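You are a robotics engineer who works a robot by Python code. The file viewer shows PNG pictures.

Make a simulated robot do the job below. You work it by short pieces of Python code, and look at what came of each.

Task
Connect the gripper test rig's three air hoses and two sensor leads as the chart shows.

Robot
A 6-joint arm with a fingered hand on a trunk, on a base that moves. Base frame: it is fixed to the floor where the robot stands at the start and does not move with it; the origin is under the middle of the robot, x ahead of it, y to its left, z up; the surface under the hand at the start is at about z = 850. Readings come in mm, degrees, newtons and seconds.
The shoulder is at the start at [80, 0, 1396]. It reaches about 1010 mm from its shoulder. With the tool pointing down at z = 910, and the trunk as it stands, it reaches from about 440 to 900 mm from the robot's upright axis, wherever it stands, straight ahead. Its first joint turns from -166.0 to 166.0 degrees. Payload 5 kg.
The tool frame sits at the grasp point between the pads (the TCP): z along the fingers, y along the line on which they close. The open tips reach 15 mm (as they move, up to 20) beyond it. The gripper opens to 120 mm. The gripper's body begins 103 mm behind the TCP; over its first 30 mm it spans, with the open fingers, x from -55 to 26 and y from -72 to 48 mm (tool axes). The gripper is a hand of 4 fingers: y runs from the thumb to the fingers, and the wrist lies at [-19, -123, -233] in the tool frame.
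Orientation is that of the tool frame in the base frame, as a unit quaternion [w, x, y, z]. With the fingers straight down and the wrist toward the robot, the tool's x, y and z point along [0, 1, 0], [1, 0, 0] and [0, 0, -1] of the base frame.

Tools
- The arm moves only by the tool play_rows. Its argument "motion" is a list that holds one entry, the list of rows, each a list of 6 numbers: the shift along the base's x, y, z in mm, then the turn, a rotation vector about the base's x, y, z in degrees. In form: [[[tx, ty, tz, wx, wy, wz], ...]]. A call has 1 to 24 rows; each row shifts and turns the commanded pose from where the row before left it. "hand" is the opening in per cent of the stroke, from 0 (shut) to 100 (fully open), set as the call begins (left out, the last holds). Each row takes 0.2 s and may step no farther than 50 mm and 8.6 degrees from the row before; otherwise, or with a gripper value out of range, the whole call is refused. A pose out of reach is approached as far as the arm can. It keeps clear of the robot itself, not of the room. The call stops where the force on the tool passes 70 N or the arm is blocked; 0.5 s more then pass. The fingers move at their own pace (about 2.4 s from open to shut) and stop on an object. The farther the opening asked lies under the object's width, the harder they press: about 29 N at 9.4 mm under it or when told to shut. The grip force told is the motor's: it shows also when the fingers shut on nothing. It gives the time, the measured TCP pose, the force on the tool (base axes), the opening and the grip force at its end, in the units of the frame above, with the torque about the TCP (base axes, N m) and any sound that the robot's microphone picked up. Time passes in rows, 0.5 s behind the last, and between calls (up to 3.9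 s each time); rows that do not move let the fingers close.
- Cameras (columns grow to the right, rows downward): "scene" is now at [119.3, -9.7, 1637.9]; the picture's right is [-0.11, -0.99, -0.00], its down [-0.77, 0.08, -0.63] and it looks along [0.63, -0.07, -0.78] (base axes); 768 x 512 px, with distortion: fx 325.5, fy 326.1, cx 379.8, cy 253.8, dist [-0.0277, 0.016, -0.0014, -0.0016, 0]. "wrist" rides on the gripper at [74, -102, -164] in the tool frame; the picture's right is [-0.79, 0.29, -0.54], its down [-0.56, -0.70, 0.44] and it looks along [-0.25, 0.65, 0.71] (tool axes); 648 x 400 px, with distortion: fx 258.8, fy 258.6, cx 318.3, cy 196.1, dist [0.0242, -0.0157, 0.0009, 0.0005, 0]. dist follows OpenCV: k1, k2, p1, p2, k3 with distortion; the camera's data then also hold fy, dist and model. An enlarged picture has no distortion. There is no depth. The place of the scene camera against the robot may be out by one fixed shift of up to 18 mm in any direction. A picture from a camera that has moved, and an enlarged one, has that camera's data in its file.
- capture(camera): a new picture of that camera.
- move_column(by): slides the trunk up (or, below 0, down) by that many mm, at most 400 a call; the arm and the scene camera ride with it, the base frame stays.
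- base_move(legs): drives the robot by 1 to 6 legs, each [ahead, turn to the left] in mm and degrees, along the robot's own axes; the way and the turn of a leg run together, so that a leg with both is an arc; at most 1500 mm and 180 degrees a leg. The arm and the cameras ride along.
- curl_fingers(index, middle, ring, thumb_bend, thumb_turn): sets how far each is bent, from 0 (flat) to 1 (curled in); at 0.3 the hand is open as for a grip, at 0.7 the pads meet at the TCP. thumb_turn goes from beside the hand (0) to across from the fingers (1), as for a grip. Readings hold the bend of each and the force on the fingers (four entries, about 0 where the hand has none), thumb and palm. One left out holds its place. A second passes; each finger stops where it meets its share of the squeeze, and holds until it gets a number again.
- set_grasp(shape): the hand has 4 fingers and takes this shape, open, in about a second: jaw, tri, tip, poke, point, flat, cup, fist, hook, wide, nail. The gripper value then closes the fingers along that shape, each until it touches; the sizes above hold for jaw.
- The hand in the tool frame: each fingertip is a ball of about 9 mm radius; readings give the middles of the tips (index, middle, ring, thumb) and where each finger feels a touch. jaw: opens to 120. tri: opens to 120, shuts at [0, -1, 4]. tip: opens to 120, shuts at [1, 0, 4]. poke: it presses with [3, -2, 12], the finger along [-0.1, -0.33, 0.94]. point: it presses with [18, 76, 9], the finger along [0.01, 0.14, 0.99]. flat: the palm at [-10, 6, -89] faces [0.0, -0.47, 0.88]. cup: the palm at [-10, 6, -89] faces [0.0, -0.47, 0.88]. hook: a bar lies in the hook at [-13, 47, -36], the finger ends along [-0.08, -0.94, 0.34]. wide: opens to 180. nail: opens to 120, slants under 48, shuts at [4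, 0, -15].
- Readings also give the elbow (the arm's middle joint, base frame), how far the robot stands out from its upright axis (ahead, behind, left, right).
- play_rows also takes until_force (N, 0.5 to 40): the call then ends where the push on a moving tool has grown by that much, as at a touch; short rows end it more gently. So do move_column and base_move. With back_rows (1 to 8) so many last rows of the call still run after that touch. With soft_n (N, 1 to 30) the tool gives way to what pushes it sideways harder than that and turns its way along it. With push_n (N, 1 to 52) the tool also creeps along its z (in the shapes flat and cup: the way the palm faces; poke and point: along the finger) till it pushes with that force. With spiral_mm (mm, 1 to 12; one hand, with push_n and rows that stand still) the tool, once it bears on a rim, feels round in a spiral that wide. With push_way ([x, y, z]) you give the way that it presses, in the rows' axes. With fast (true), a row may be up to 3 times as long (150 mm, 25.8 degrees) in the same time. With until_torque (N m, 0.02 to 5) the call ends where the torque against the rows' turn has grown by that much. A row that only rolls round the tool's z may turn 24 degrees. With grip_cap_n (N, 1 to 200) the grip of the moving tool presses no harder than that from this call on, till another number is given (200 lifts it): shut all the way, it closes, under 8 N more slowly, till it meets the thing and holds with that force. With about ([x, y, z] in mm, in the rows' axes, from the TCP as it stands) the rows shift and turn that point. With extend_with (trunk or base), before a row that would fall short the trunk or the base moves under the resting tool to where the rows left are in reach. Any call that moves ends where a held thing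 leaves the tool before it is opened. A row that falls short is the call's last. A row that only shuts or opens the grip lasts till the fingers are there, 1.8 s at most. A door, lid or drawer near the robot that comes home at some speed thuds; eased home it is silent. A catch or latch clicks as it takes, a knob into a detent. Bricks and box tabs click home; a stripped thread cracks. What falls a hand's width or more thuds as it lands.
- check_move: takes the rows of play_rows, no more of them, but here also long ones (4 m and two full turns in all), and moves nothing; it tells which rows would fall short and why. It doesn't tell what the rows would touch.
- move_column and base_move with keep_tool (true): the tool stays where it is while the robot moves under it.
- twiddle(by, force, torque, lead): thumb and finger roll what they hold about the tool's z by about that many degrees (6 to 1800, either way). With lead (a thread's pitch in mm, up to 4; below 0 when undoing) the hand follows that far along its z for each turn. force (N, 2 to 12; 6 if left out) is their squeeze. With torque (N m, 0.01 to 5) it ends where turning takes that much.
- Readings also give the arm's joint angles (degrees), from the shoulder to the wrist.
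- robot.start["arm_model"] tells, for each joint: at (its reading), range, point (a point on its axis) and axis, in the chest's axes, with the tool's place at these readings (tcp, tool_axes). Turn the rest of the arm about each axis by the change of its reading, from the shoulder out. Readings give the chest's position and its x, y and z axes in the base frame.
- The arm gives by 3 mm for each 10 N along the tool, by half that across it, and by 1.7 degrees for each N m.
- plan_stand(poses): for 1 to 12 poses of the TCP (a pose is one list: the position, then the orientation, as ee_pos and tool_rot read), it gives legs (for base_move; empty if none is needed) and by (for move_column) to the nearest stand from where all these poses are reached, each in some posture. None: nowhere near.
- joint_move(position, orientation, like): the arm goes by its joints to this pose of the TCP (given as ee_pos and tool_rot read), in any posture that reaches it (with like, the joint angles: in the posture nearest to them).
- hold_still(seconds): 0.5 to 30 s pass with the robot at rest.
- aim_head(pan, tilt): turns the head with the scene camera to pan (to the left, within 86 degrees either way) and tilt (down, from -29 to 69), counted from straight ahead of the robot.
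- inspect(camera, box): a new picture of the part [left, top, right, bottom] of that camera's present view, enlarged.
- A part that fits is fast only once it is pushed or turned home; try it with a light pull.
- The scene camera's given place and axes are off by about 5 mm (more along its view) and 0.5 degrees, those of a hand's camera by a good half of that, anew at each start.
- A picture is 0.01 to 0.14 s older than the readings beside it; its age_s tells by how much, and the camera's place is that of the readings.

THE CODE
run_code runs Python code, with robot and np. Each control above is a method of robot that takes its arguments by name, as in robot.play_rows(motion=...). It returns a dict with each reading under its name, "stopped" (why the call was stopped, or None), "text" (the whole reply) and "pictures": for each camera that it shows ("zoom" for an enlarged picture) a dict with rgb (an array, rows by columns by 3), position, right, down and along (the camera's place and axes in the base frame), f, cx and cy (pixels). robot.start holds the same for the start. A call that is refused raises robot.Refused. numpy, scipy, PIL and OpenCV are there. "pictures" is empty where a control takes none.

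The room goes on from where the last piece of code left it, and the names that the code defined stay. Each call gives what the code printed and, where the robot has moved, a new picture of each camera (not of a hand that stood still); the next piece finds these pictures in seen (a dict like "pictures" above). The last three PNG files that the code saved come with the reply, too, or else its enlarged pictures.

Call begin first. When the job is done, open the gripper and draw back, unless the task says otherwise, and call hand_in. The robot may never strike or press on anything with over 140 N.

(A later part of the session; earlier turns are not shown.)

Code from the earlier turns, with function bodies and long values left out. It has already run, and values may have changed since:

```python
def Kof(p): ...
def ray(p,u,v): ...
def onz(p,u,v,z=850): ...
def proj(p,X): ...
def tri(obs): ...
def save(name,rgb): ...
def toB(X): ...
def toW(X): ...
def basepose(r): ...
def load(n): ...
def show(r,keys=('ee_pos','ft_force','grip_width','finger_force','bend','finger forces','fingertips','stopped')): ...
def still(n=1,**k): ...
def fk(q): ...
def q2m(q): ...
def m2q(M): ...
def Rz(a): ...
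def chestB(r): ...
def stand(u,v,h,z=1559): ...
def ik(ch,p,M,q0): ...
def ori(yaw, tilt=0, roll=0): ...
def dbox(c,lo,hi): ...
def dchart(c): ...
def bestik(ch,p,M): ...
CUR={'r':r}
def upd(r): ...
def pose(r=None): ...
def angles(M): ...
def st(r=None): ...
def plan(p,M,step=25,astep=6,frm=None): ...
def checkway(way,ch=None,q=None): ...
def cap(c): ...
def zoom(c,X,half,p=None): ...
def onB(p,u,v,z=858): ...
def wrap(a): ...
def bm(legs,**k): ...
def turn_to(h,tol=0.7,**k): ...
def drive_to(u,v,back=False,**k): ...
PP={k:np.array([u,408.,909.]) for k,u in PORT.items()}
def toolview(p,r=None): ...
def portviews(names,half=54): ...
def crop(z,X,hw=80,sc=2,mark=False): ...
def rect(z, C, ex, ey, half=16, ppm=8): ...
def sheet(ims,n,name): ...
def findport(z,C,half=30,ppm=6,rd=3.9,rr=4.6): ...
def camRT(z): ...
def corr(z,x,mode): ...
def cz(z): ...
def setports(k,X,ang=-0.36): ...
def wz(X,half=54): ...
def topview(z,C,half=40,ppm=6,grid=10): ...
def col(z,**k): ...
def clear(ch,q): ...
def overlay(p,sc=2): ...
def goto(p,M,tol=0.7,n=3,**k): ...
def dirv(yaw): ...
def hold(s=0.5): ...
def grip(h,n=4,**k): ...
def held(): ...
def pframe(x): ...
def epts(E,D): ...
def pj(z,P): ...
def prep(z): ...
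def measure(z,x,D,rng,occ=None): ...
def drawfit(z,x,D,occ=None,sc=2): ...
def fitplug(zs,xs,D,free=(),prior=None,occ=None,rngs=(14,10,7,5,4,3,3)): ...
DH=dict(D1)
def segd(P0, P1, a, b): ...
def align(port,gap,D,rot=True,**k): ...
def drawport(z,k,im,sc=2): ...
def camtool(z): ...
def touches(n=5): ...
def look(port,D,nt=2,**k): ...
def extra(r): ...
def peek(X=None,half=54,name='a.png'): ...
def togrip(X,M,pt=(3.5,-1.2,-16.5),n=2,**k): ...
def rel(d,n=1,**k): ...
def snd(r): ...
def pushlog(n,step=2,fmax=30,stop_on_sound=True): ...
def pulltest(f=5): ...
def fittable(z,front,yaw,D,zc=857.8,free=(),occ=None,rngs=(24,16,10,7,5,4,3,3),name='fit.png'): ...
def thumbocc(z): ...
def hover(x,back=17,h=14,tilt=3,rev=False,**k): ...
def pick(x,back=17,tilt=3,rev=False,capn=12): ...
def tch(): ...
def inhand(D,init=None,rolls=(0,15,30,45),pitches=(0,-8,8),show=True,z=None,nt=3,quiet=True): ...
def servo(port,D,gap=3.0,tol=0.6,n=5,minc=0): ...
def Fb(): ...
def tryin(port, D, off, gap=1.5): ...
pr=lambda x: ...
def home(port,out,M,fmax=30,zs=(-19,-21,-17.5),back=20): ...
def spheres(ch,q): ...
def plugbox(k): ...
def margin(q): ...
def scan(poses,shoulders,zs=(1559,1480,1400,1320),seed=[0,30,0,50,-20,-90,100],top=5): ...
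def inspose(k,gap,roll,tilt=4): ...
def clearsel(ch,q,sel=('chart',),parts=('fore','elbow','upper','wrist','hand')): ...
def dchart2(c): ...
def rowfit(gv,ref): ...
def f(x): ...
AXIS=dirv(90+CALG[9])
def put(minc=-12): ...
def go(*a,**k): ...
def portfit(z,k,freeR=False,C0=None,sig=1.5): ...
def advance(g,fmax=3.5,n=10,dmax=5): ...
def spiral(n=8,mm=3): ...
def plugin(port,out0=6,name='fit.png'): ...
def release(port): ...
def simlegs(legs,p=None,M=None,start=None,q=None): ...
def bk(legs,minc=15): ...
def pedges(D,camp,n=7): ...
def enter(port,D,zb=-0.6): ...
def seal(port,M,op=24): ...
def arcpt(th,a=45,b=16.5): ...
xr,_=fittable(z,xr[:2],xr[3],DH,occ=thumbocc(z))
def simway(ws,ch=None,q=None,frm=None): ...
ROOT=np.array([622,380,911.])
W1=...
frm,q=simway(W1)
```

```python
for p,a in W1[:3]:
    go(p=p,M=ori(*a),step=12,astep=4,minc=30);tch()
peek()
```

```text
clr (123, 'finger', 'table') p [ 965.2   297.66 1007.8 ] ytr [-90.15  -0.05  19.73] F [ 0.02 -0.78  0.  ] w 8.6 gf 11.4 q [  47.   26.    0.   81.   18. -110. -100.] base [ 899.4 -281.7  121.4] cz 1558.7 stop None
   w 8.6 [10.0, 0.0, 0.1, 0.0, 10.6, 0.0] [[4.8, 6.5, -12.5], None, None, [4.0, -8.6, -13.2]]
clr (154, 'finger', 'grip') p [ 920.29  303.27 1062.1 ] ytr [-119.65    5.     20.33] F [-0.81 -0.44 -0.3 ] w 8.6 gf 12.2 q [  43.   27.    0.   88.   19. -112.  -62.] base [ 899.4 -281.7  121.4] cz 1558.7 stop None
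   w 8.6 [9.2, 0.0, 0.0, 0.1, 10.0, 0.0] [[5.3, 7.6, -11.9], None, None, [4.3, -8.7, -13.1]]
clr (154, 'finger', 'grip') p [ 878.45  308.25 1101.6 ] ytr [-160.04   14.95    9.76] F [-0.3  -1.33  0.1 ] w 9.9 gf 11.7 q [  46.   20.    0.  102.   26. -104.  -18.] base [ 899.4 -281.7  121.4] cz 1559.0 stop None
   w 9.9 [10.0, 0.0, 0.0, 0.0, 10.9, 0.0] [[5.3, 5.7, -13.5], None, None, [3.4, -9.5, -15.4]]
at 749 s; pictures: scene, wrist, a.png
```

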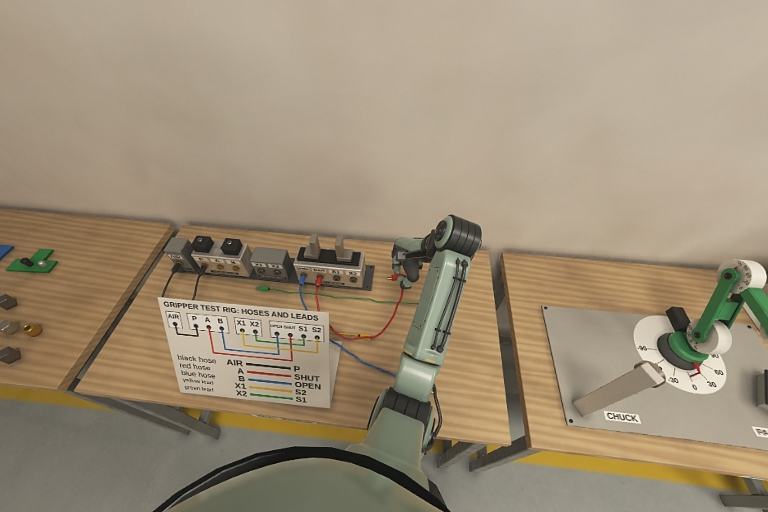

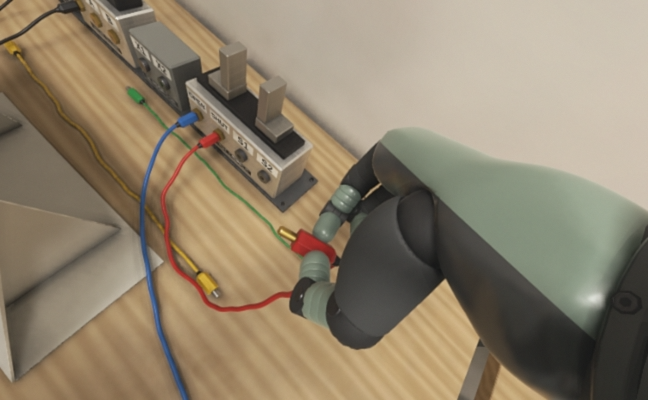

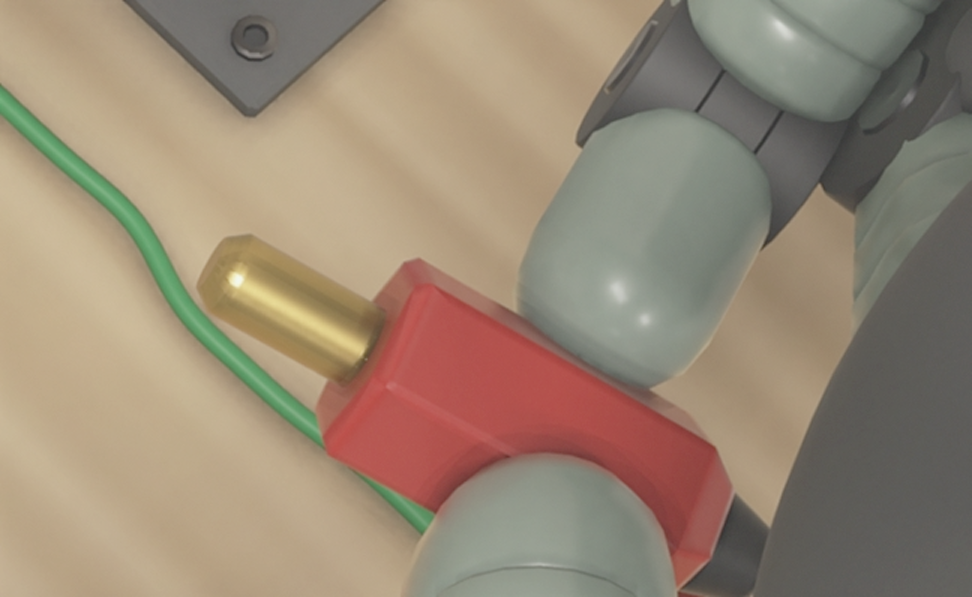

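```python
W2=[([830,320,1200],(185,25,5)),([720,335,1260],(175,30,0)),([620,335,1260],(170,30,0))]
frm,q=simway(W2)
print(simlegs([[-20,0],[0,59],[400,0]],p=frm[0],M=frm[1],q=q))
for p,a in W2:
    go(p=p,M=ori(*a),step=12,astep=4,minc=30);tch()
```

```text
[830, 320, 1200] (185, 25, 5) (173, 'finger', 'chart') 0.0 5 [  44.   22.    0.  114.   30. -106.    8.] hose 361
[720, 335, 1260] (175, 30, 0) (166, 'fore', 'chart') 0.0 4 [  29.   22.    0.  123.   19. -101.   29.] hose 365
[620, 335, 1260] (170, 30, 0) (139, 'fore', 'chart') 0.0 4 [ 14.  23.   0. 121.   4. -98.  40.] hose 352
{'end': array([ 510., -302.,  180.]), 'clear': (143, 'fore', 'chart'), 'ikerr': 0.0, 'leg': 383, 'margin': 18, 'q': array([122.,  39.,   0.,  89.,  36., -96.,   4.])}
clr (173, 'finger', 'chart') p [ 829.93  317.07 1197.4 ] ytr [-174.82   24.96    5.16] F [ 0.44  0.25 -1.6 ] w 9.9 gf 12.4 q [  44.   21.    0.  115.   30. -106.    8.] base [ 899.4 -281.7  121.4] cz 1559.0 stop None
   w 9.9 [9.9, 0.0, 0.0, 0.1, 10.8, 0.0] [[5.5, 6.5, -13.9], None, None, [3.2, -9.9, -14.9]]
clr (166, 'fore', 'chart') p [ 721.49  338.16 1258.6 ] ytr [175.03  30.04   0.2 ] F [ 0.44  0.25 -0.3 ] w 9.9 gf 12.3 q [  30.   22.    0.  122.   19. -101.   29.] base [ 899.4 -281.7  121.4] cz 1559.0 stop None
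   w 9.9 [9.9, 0.1, 0.0, 0.0, 10.8, 0.0] [[5.4, 5.3, -14.3], None, None, [4.1, -9.9, -15.0]]
clr (139, 'fore', 'chart') p [ 620.36  333.89 1262.5 ] ytr [169.83  30.18  -0.16] F [-0.55  0.32 -0.9 ] w 9.9 gf 11.6 q [ 14.  23.   0. 122.   4. -98.  40.] base [ 899.4 -281.7  121.4] cz 1559.0 stop None
   w 9.9 [10.0, 0.0, 0.0, 0.1, 10.8, 0.0] [[5.9, 5.9, -12.8], None, None, [2.7, -10.1, -14.6]]
at 757 s; pictures: scene, wrist
```

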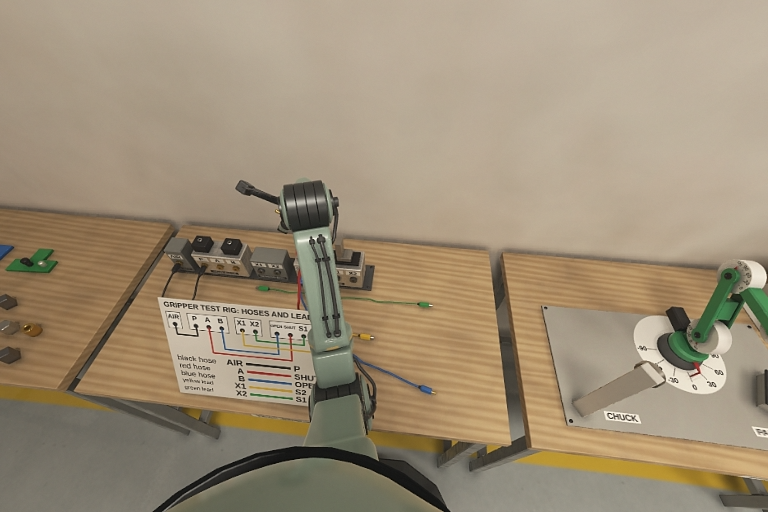

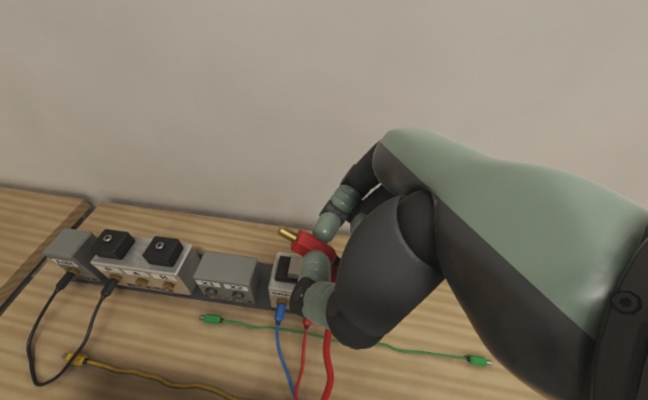

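```python
def standeval(k,su,sv,zt=1559,roll=22):
    ch=stand(su,sv-80,90,zt);q=np.array([0,30,0,50,-20,-90,100.]);o=[]
    for gap in (25,-14):
        p,M=inspose(k,gap,roll);q,e=ik(ch,p,M,q)
        if e>1: return None
        o+=[clearsel(ch,q),round(q[3]),margin(q)]
    return o
for k,us in (('A',(150,200,250,300)),('B',(150,200,250,300,400)),('X1',(200,300,400,500,600)),('X2',(300,400,500,600,700))):
    print(k)
    for su in us:
        print('  ',su,[(sv,standeval(k,su,sv)) for sv in (-290,-270,-250,-230)])
```

```text
A
   150 [(-290, None), (-270, [44, 45, 39, 84, 12, 55]), (-250, [40, 53, 36, 61, 35, 44]), (-230, [37, 60, 34, 53, 46, 39])]
   200 [(-290, None), (-270, [34, 48, 37, 66, 23, 48]), (-250, [30, 55, 34, 50, 39, 41]), (-230, [27, 62, 32, 40, 48, 37])]
   250 [(-290, None), (-270, [27, 49, 36, 58, 25, 46]), (-250, [21, 56, 33, 40, 40, 39]), (-230, [17, 62, 30, 30, 49, 35])]
   300 [(-290, None), (-270, [21, 48, 35, 57, 23, 46]), (-250, [15, 55, 32, 36, 39, 39]), (-230, [9, 61, 29, 24, 48, 34])]
B
   150 [(-290, None), (-270, None), (-250, [17, 48, 39, 51, 27, 49]), (-230, [11, 56, 37, 35, 40, 43])]
   200 [(-290, None), (-270, None), (-250, [9, 53, 36, 37, 35, 44]), (-230, [3, 59, 34, 23, 45, 40])]
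   250 [(-290, None), (-270, [11, 48, 37, 51, 23, 49]), (-250, [4, 55, 34, 29, 39, 41]), (-230, [-1, 61, 32, 16, 48, 37])]
   300 [(-290, None), (-270, [10, 49, 36, 47, 25, 46]), (-250, [3, 56, 33, 27, 40, 39]), (-230, [-3, 62, 30, 14, 49, 35])]
   400 [(-290, None), (-270, [14, 45, 35, 66, 12, 51]), (-250, [6, 53, 31, 33, 35, 39]), (-230, [0, 60, 28, 19, 46, 34])]
X1
   200 [(-290, None), (-270, None), (-250, None), (-230, [8, 51, 39, 37, 33, 47])]
   300 [(-290, None), (-270, [13, 46, 39, 66, 12, 55]), (-250, [6, 53, 36, 33, 36, 43]), (-230, [-1, 60, 33, 19, 46, 39])]
   400 [(-290, None), (-270, [10, 49, 35, 47, 26, 46]), (-250, [3, 56, 32, 27, 40, 39]), (-230, [-3, 62, 30, 14, 49, 35])]
   500 [(-290, None), (-270, None), (-250, [7, 52, 31, 35, 34, 39]), (-230, [0, 59, 28, 20, 45, 34])]
   600 [(-290, None), (-270, None), (-250, None), (-230, [10, 50, 30, 43, 30, 39])]
X2
   300 [(-290, None), (-270, None), (-250, [10, 49, 39, 45, 28, 48]), (-230, [3, 56, 36, 26, 41, 43])]
   400 [(-290, None), (-270, [11, 48, 37, 49, 24, 48]), (-250, [4, 55, 34, 28, 39, 41]), (-230, [-2, 62, 32, 15, 48, 37])]
   500 [(-290, None), (-270, [11, 48, 35, 50, 23, 46]), (-250, [4, 55, 31, 28, 39, 39]), (-230, [-2, 62, 29, 15, 48, 34])]
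   600 [(-290, None), (-270, None), (-250, [11, 49, 32, 46, 27, 42]), (-230, [3, 56, 29, 27, 40, 35])]
   700 [(-290, None), (-270, None), (-250, None), (-230, None)]
at 757 s; pictures: none, as the robot has not moved
```

```python
bk([[-20,0],[0,59],[380,0]]);tch()
go(p=[440,335,1230],M=ori(150,25,10),step=12,astep=4,minc=30);tch()
u,v,h=basepose(CUR['r']);print(simlegs([[0,180-h],[u-300,0],[0,-32]]))
```

```text
{'end': array([ 530., -301.,  180.]), 'clear': (144, 'fore', 'chart'), 'ikerr': 0.0, 'leg': 383, 'margin': 18, 'q': array([120.,  38.,   0.,  92.,  36., -97.,   6.])}
p [ 623.34  335.04 1261.8 ] ytr [169.6   30.28  -0.04] F [-0.3  -0.26 -0.2 ] w 7.8 gf 12.4 q [118.  36.   0.  97.  37. -99.   7.] base [ 531.1 -283.3  177.5] cz 1559.3 stop None
   w 7.8 [10.1, 0.1, 0.0, 0.1, 10.3, 0.0] [[2.0, 6.1, -9.8], None, None, [5.4, -9.1, -9.9]]
clr (153, 'fore', 'chart') p [ 441.23  333.1  1231.9 ] ytr [150.01  24.74   9.57] F [-0.03  0.64  0.4 ] w 7.8 gf 11.3 q [  93.   29.    0.  110.    6. -104.   38.] base [ 531.2 -283.3  177.5] cz 1559.3 stop None
   w 7.8 [10.3, 0.1, 0.0, 0.0, 10.2, 0.0] [[1.7, 6.0, -9.7], None, None, [4.7, -9.1, -10.0]]
{'end': array([ 300., -283.,  148.]), 'clear': (149, 'fore', 'chart'), 'ikerr': 0.0, 'leg': 384, 'margin': 10, 'q': array([  89.,   32.,    0.,  104.,   21., -105.,   20.])}
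at 778 s; pictures: scene, wrist
```

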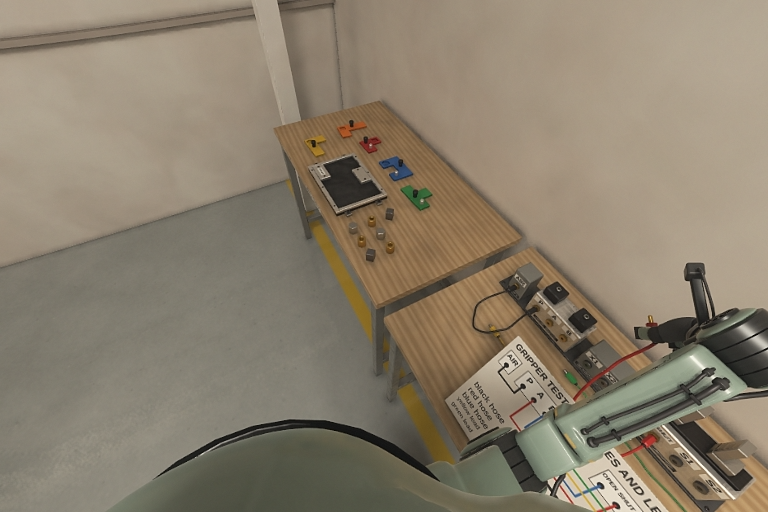

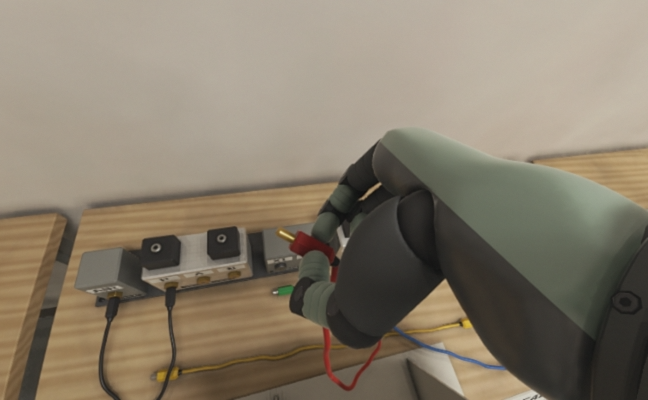

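```python
bk([[0,2.5],[228,0],[0,-22]]);tch()
upd(robot.aim_head(pan=-62,tilt=52))
pA,MA=inspose('A',25,20)
W3=[([350,340,1150],(125,20,15)),([300,335,1050],(100,12,20)),(pA+[0,-8,40],(90,5,20)),(pA,(90,4,20))]
simway(W3);peek()
```

```text
{'end': array([ 303., -283.,  158.]), 'clear': (154, 'fore', 'chart'), 'ikerr': 0.0, 'leg': 386, 'margin': 11, 'q': array([  99.,   34.,    0.,  101.,   20., -104.,   20.])}
p [ 436.68  335.11 1230.4 ] ytr [150.17  25.04   9.74] F [1.   0.08 0.9 ] w 8.3 gf 11.9 q [  99.   34.    0.  101.   21. -104.   20.] base [ 304.1 -286.   158.3] cz 1558.7 stop None
   w 8.3 [10.1, 0.0, 0.1, 0.0, 10.7, 0.1] [[3.0, 5.9, -9.3], None, None, [3.1, -9.9, -10.2]]
[350, 340, 1150] (125, 20, 15) (129, 'fore', 'chart') 0.0 6 [  83.   24.    0.  105.   -2. -101.   48.] hose 364
[300, 335, 1050] (100, 12, 20) (85, 'palm', 'chart') 0.0 6 [  73.   22.    0.   92.  -14. -100.   77.] hose 354
[275.82 346.96 937.08] (90, 5, 20) (42, 'fore', 'chart') 0.0 6 [ 69.  27.   0.  67. -17. -89.  91.] hose 349
[275.82 354.96 897.08] (90, 4, 20) (16, 'finger', 'plugP') 0.0 6 [ 69.  30.   0.  55. -17. -82.  93.] hose 347
at 788 s; pictures: scene, wrist, a.png
```

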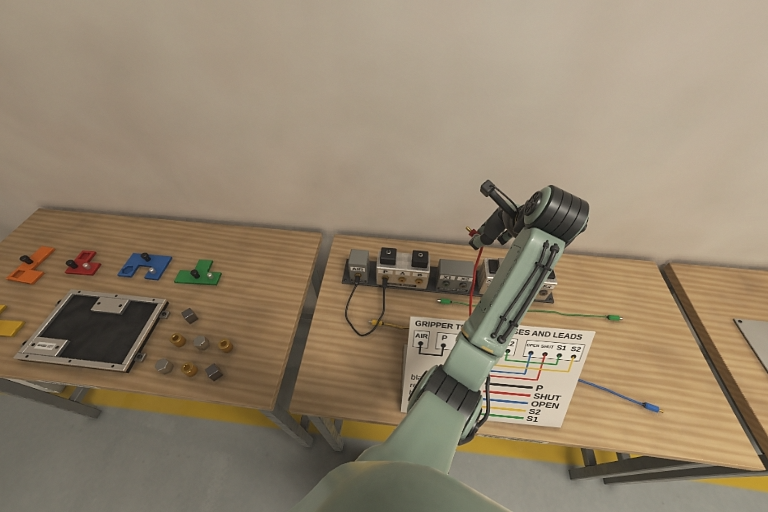

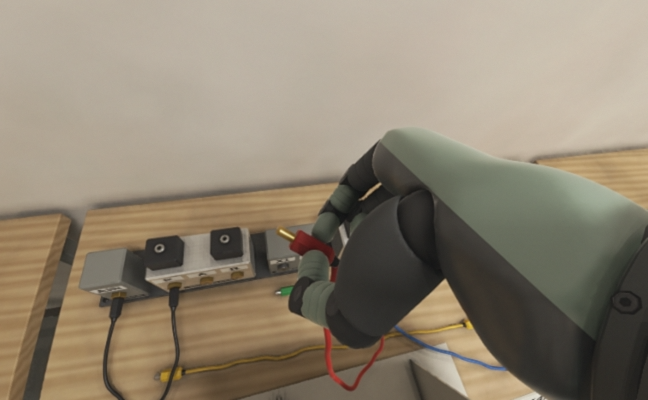

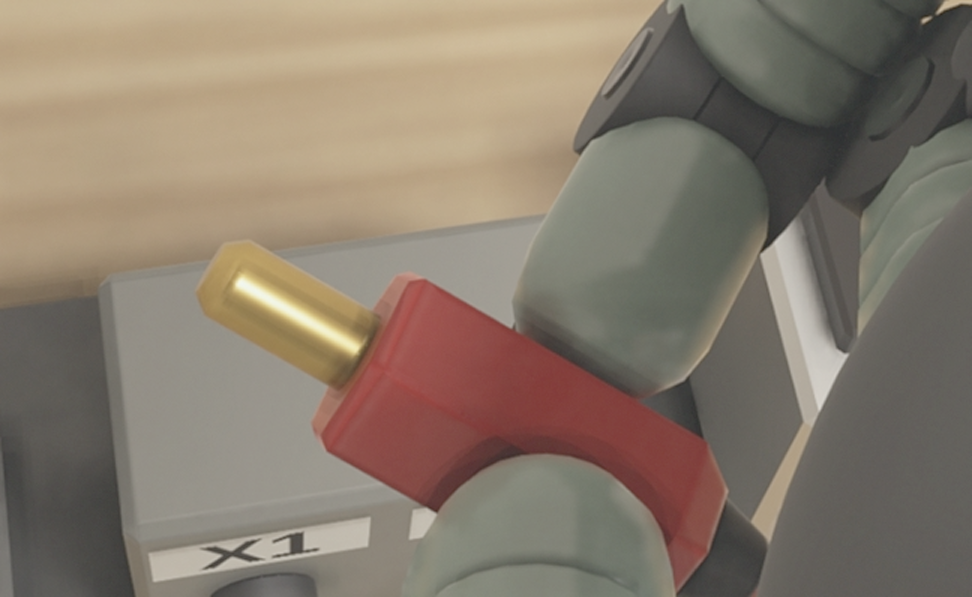

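```python
for p,a in W3[:3]:
    go(p=p,M=ori(*a),step=12,astep=4,minc=20);tch()
x=inhand(DH,quiet=False)
```

```text
clr (129, 'fore', 'chart') p [ 351.31  338.65 1149.1 ] ytr [125.01  20.16  15.06] F [ 0.21 -0.08  0.4 ] w 8.3 gf 12.0 q [  83.   24.    0.  104.   -2. -100.   48.] base [ 304.1 -286.   158.4] cz 1558.7 stop None
   w 8.3 [10.4, 0.0, 0.0, 0.0, 10.8, 0.0] [[2.6, 5.6, -10.4], None, None, [4.4, -10.1, -10.3]]
clr (85, 'palm', 'chart') p [ 298.29  336.22 1051.  ] ytr [100.26  12.14  19.66] F [ 0.59 -0.68  0.2 ] w 8.3 gf 12.3 q [  73.   23.    0.   92.  -15. -100.   77.] base [ 304.1 -286.   158.4] cz 1558.7 stop None
   w 8.3 [10.5, 0.1, 0.1, 0.0, 10.7, 0.1] [[2.8, 6.3, -8.5], None, None, [3.6, -9.7, -10.0]]
clr (42, 'fore', 'chart') p [275.41 347.17 939.6 ] ytr [89.99  5.17 20.21] F [ 0.44  0.25 -0.1 ] w 8.3 gf 12.5 q [ 70.  27.   0.  67. -17. -89.  91.] base [ 304.1 -286.   158.4] cz 1558.7 stop None
   w 8.3 [10.4, 0.1, 0.1, 0.0, 10.9, 0.0] [[2.4, 6.1, -9.0], None, None, [3.9, -8.3, -9.8]]
  score 80 [277.64 366.36 948.45  90.    -3.29  73.07] tool [21.3  -2.16 -7.12] touchmid [ 2.98 -1.77 -9.67] prior [1.75 0.1  0.64]
  score 80 [277.64 366.37 948.46  89.99  -3.33  73.09] tool [21.31 -2.16 -7.13] touchmid [ 2.98 -1.77 -9.67] prior [1.78 0.11 0.66]
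  score 80 [277.64 366.37 948.46  89.99  -3.28  73.05] tool [21.31 -2.16 -7.13] touchmid [ 2.98 -1.77 -9.67] prior [1.76 0.11 0.65]
at 797 s; pictures: scene, wrist, fit.png
```

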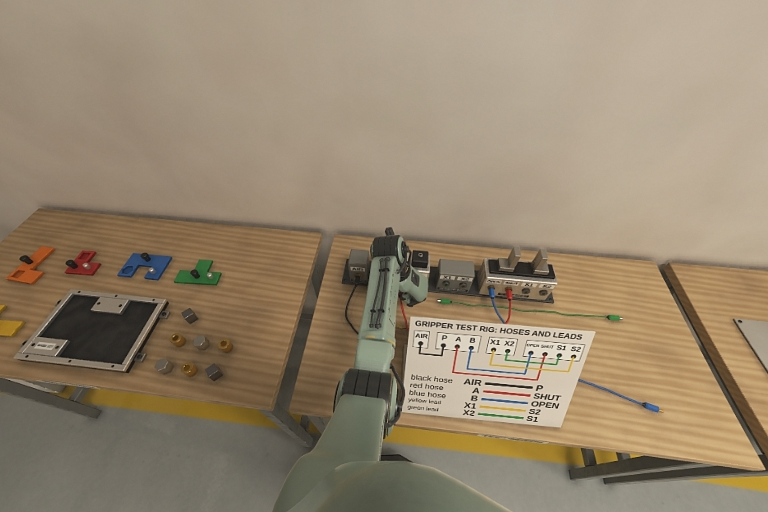

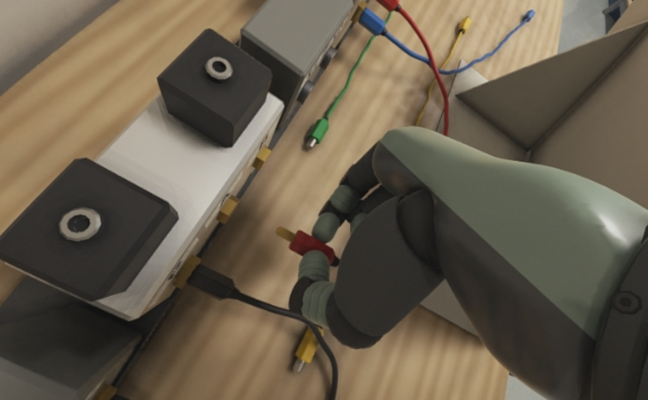

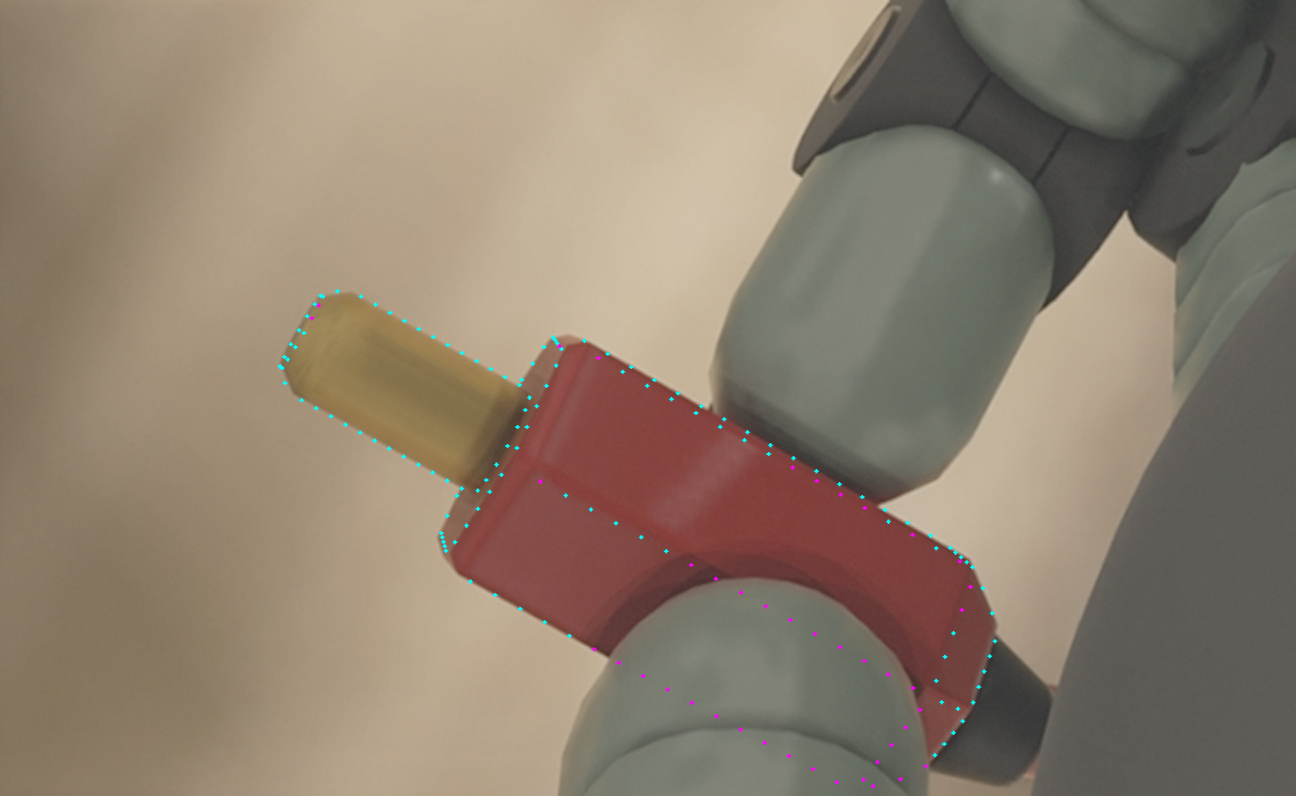

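```python
align('A',20,DH)
e=look('A',DH)
print('chart',clearsel(chestB(CUR['r']),CUR['r']['joint angles']))
```

```text
clr (17, 'finger', 'plugP') p [277.55 362.19 899.6 ] ytr [90.88  7.93 20.01] F [ 0.13 -0.15  0.6 ] w 7.8 gf 12.0 q [ 70.  28.   0.  58. -17. -79.  94.] base [ 304.1 -286.   158.4] cz 1558.7 stop None
  score 83 [279.78 381.94 908.64  90.78  -0.98  73.16] tool [20.71 -1.97 -6.61] touchmid [ 3.02 -1.82 -9.5 ] prior [ 0.72 -0.09  0.31]
ERR [ -0.22 -20.48  -1.75] yaw 90.8 pitch -1.0 port shift [ 1.16  1.28 -1.38] R 12.03 w 7.8
chart 26
at 800 s; pictures: scene, wrist, fit.png
```

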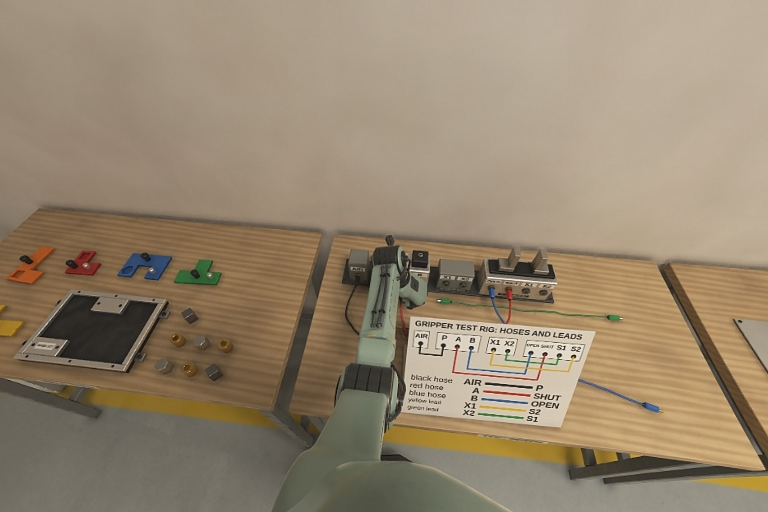

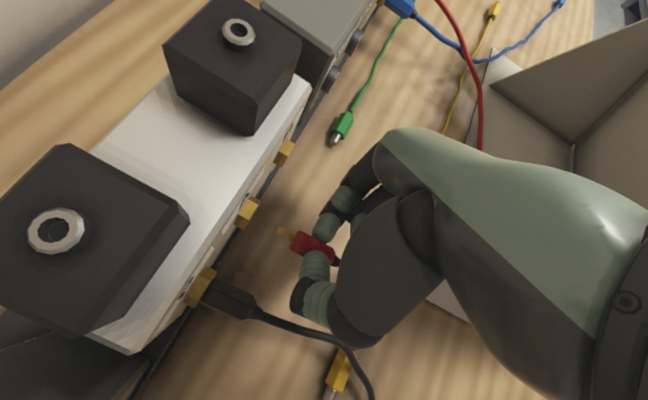

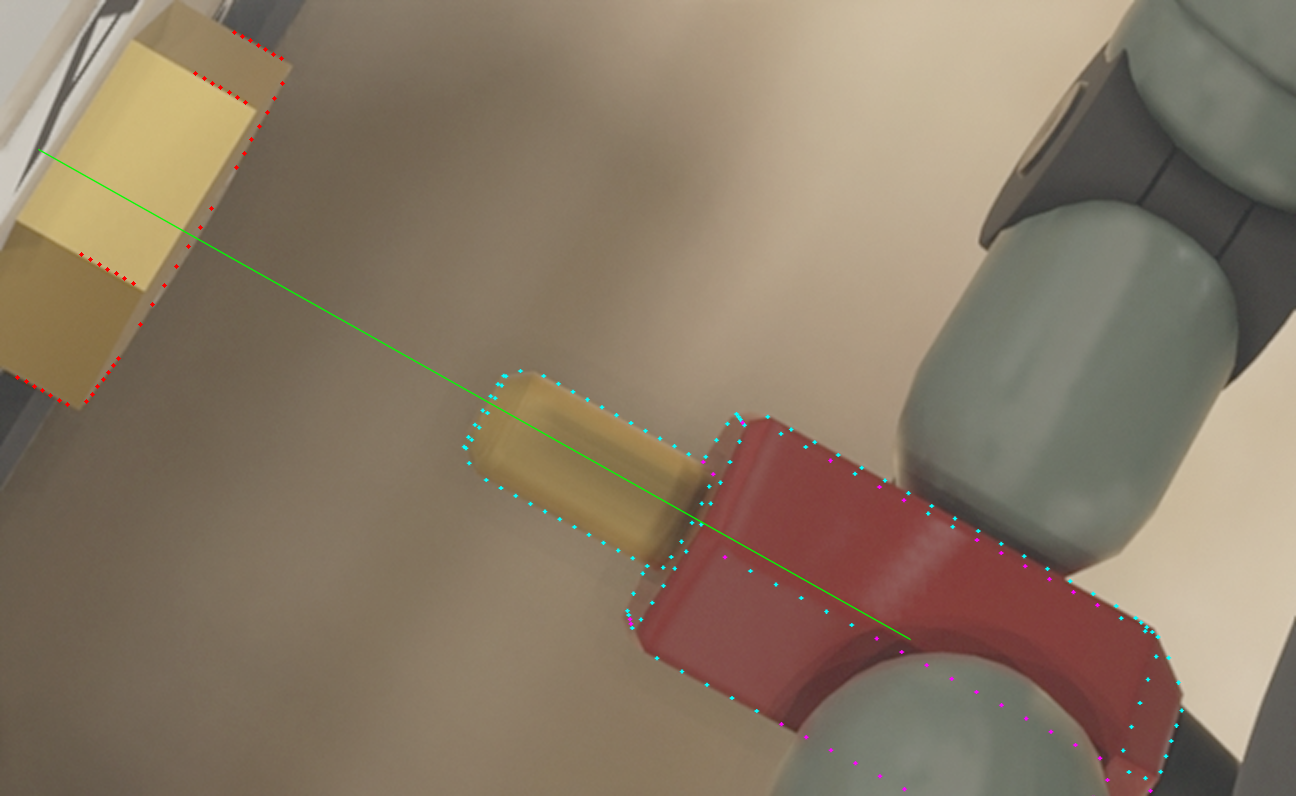

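```python
PP['A']=PP['A']+np.array([1.1,1.2,-0.8])
enter('A',DH);tch();peek(PP['A']-AXIS*15)
```

```text
score 82 [279.84 381.67 908.54  90.81  -0.88  73.03] tool [20.68 -1.92 -6.51] touchmid [ 3.02 -1.9  -9.57] prior [ 0.35 -0.3   0.27]
ERR [ -0.27 -20.82  -1.7 ] yaw 90.8 pitch -0.9 port shift [ 0.16  0.14 -0.72] R 12.03 w 7.8
  score 79 [277.93 397.03 911.07  90.77  -1.48  72.61] tool [20.54 -1.81 -6.37] touchmid [ 2.85 -2.17 -9.47] prior [-0.42 -0.19  0.41]
ERR [-0.87 -4.13 -0.28] yaw 90.8 pitch -1.5 port shift [-1.18 -1.19  0.25] R 12.03 w 7.8
  score 82 [280.21 397.94 909.84  90.78  -1.35  72.83] tool [20.53 -1.79 -6.34] touchmid [ 2.88 -1.87 -9.6 ] prior [ 0.23 -0.34  0.38]
ERR [ 0.29 -3.47 -0.8 ] yaw 90.8 pitch -1.4 port shift [-0.06 -0.94 -0.42] R 12.03 w 7.8
chart clearance 31 J4 51.9
depth 3.6 F [ 1.84 -3.31  0.2 ] lat [ 1.75 -0.4 ]
    ['mean force: [-2.5, -3.82, -0.09]', 'wrist_torque: [0.01, 0.02, 0.0]', 'finger forces: [11.5, 0.0, 0.0, 0.0, 11.1, 0.0]', 'touch: [[1.4, 5.1, -9.3], -, -, [0.8, -10.3, -10.8]]', 'the tool went since the first touch: [2.9, 4.4, -0.7]', 'stopped in row 4: it sank and bears again, or is held from two sides; the commanded pose is now the measured one']
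moved [ 0.49  6.27 -0.2 ] F [-0.13 -3.04  0.  ] w 8.1
total depth by hand 9.9
   w 8.1 [11.5, 0.0, 0.0, 0.0, 11.1, 0.0] [[1.4, 5.1, -9.3], None, None, [0.8, -10.3, -10.8]]
at 811 s; pictures: scene, wrist, fit.png, a.png
```

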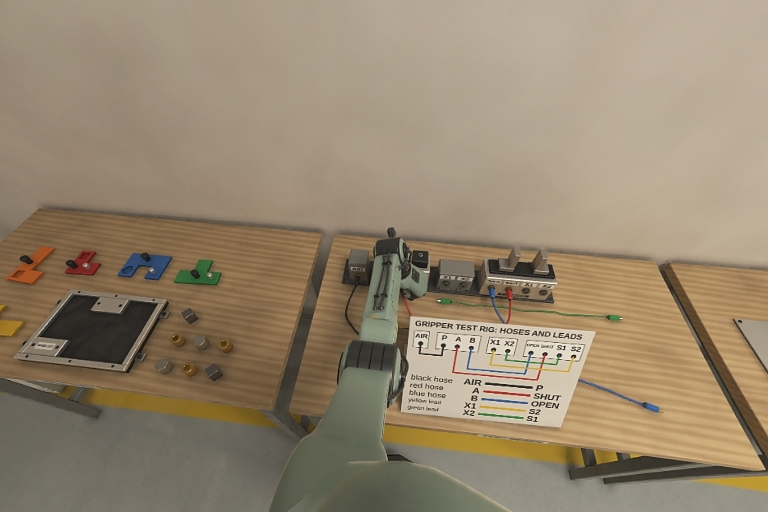

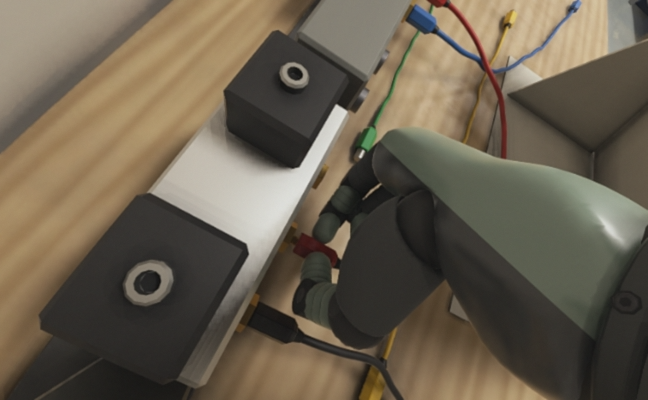

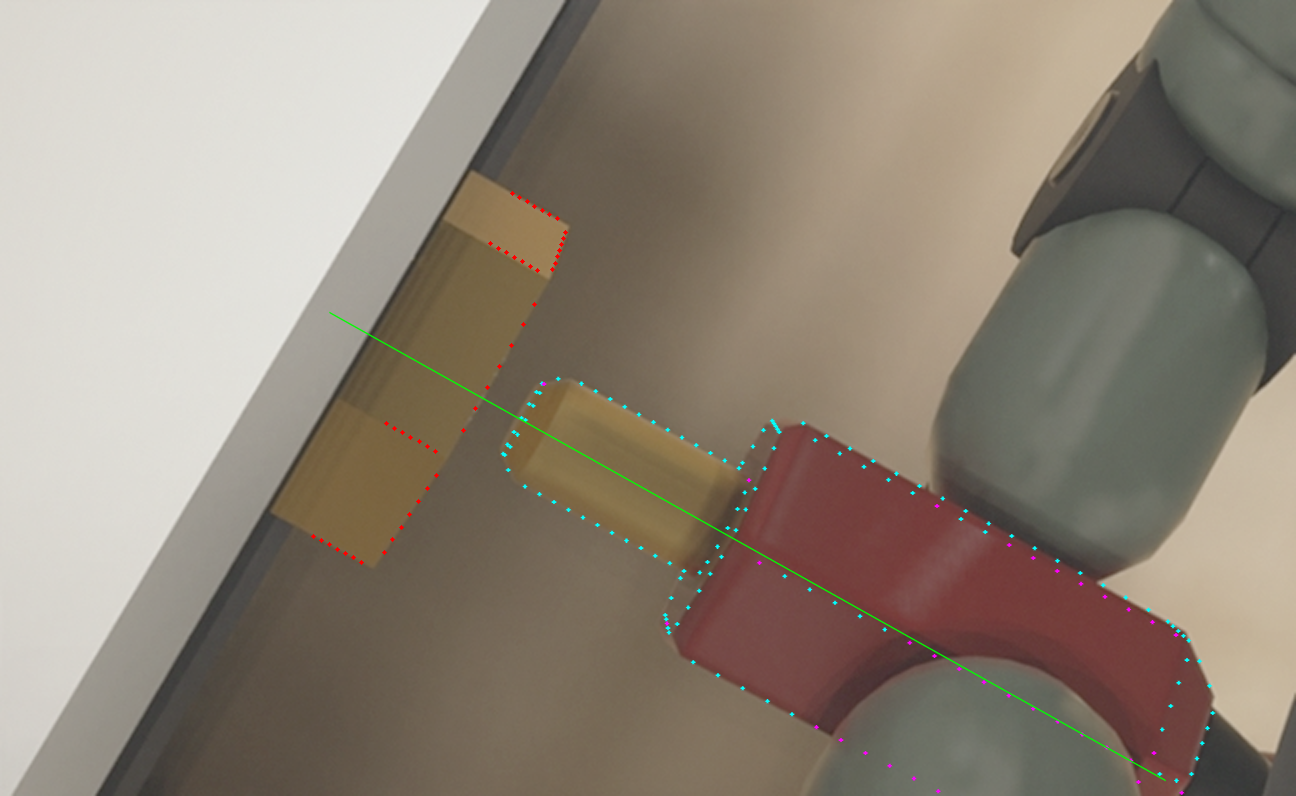

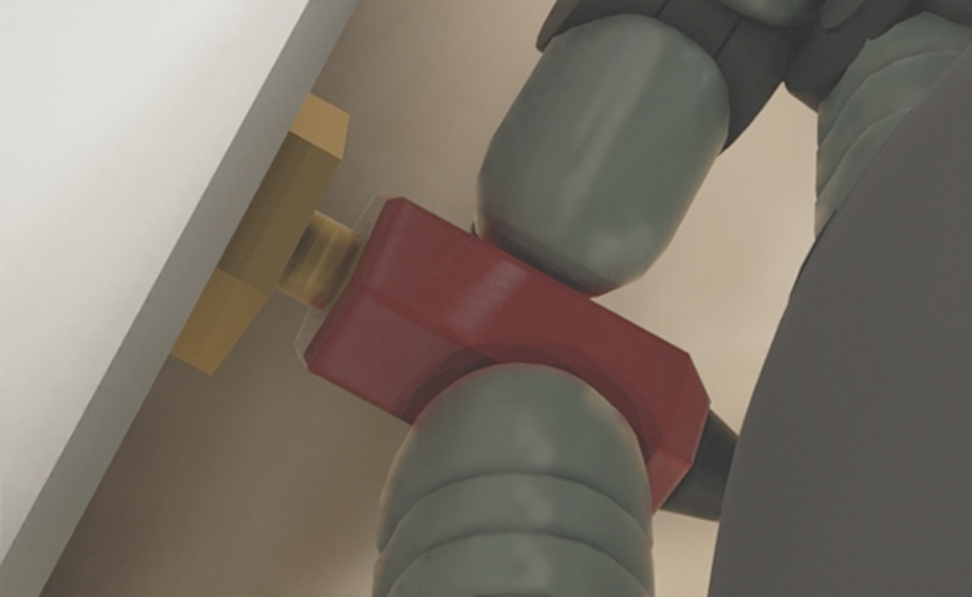

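```python
x=seal('A',ori(90,5,22))
```

```text
0 [279.66 394.08 899.7 ] F [-1.21 -7.57  0.9 ] w 7.9 touch [[2.2, 4.9, -9.2], None, None, [2.0, -9.4, -11.7]] [] None
1 [278.62 395.43 900.7 ] F [ 0.75 -9.05  0.  ] w 8.0 touch [[2.6, 5.2, -9.5], None, None, [1.0, -10.0, -10.1]] [] None
port in tool [ -3.37  -2.37 -11.  ] [[1.8, 4.5, -9.8], None, None, [2.9, -9.5, -9.9]]
w 30.2 gf 0.0 ff [0.0, 0.0, 0.0, 0.0, 0.0, 0.0] tips [[4.7, 23.5, -15.0], [-12.1, -4.2, -56.5], [2.9, -24.9, -16.5]] F [0.68 0.59 0.4 ] None
pinch err [1.95 0.76 0.52]
p [275.84 389.8  894.6 ] ytr [90.05  4.86 22.03] F [-0.12 -0.77  0.9 ] w 30.1 gf 0.0 q [ 70.  37.   0.  41. -16. -75.  94.] base [ 304.1 -286.   158.4] cz 1559.5 stop None
seated plug [279.83 411.54 910.5   90.87   2.25  14.35] rel port [ 0.03 -4.69 -0.24] score 78
at 819 s; pictures: scene, wrist, fit.png
```

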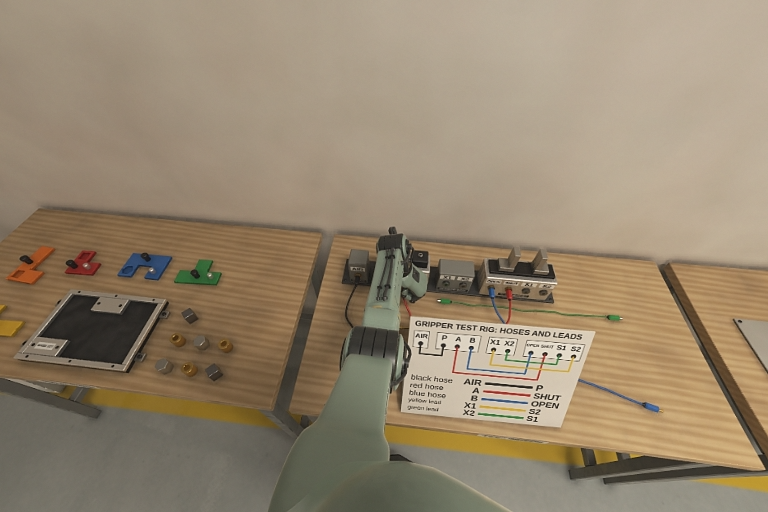

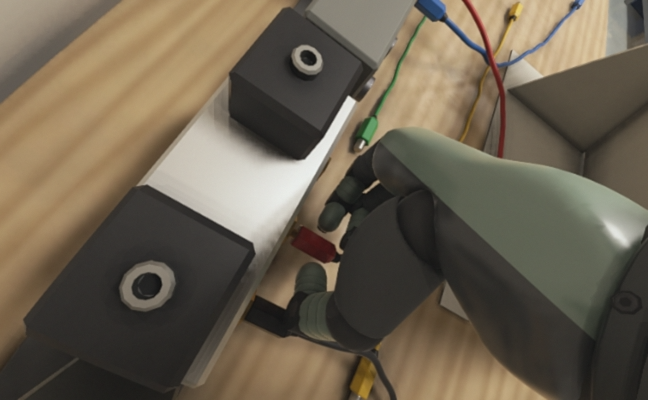

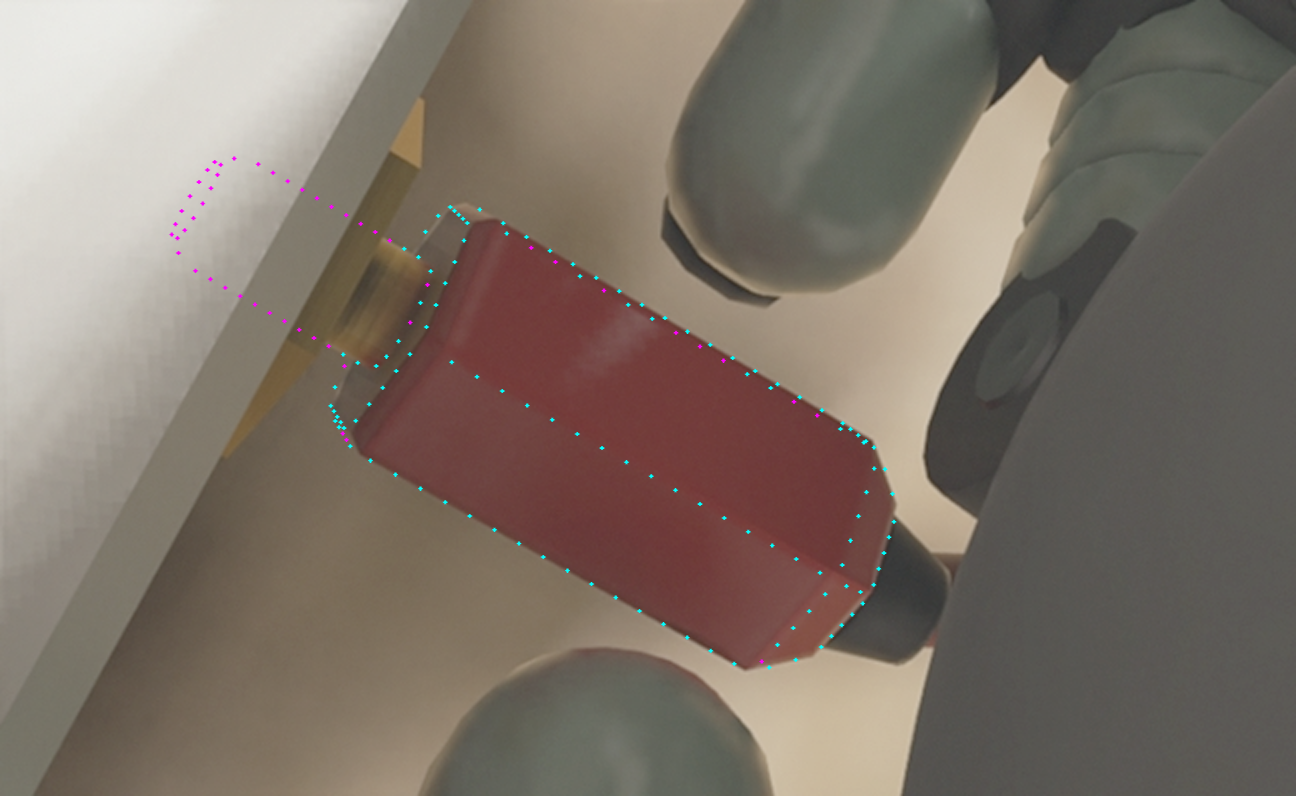

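```python
s=home('A',4.7,ori(90,5,22),zs=(-17.3,-19,-16))
if s: pulltest(5)
peek(PP['A']-AXIS*15)
```

```text
pinch err [-0.22  2.41  0.36]
p [271.85 391.62 892.6 ] ytr [89.96  4.69 21.96] F [-0.47  0.39  0.6 ] w 30.1 gf 0.1 q [ 70.  38.   0.  39. -16. -74.  95.] base [ 304.1 -286.   158.4] cz 1559.5 stop None
w 9.4 gf 28.7 ff [25.0, 0.1, 0.0, 0.0, 23.6, 0.0] tips [[5.2, 11.6, -14.8], [-10.5, -3.7, -68.3], [3.4, -15.5, -18.7]] F [ 0.82 -1.54  0.2 ] None
[[5.2, 6.8, -16.5], None, None, [2.7, -9.8, -19.2]]
0 adv -0.4 F [ 0.93 -4.1   0.3 ] gf 28.5 w 9.5 [] None
1 adv 0.1 F [ 1.95 -6.93 -0.2 ] gf 29.1 w 9.4 [] None
2 adv 1.0 F [ 1.54 -9.95 -0.5 ] gf 28.5 w 9.4 [] None
3 adv 2.4 F [  0.84 -11.89   0.4 ] gf 28.7 w 9.4 [] None
4 adv 4.9 F [ 1.98 -9.7  -0.1 ] gf 28.8 w 9.5 ['heard: snap'] None
0 [272.93 398.28 891.7 ] F [  1.24 -12.2    0.9 ] w 9.5 touch [[5.4, 6.9, -17.1], None, None, [2.3, -8.6, -18.4]] [] None
  pull [272.93 398.28 891.6 ] [ 0.86 -5.23  0.6 ] [] None
  pull [272.83 397.94 891.8 ] [ 1.69 -4.36  0.  ] [] None
  pull [272.3  396.27 892.  ] [ 0.02 -2.91 -2.7 ] [] None
  pull [272.28 395.99 892.3 ] [-0.04 -1.63 -2.4 ] [] None
  pull [272.33 395.63 892.2 ] [0.82 2.71 0.8 ] [] None
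  pull [273.28 395.   892.3 ] [-0.23  5.12  0.5 ] [] None
at 831 s; pictures: scene, wrist, a.png
```

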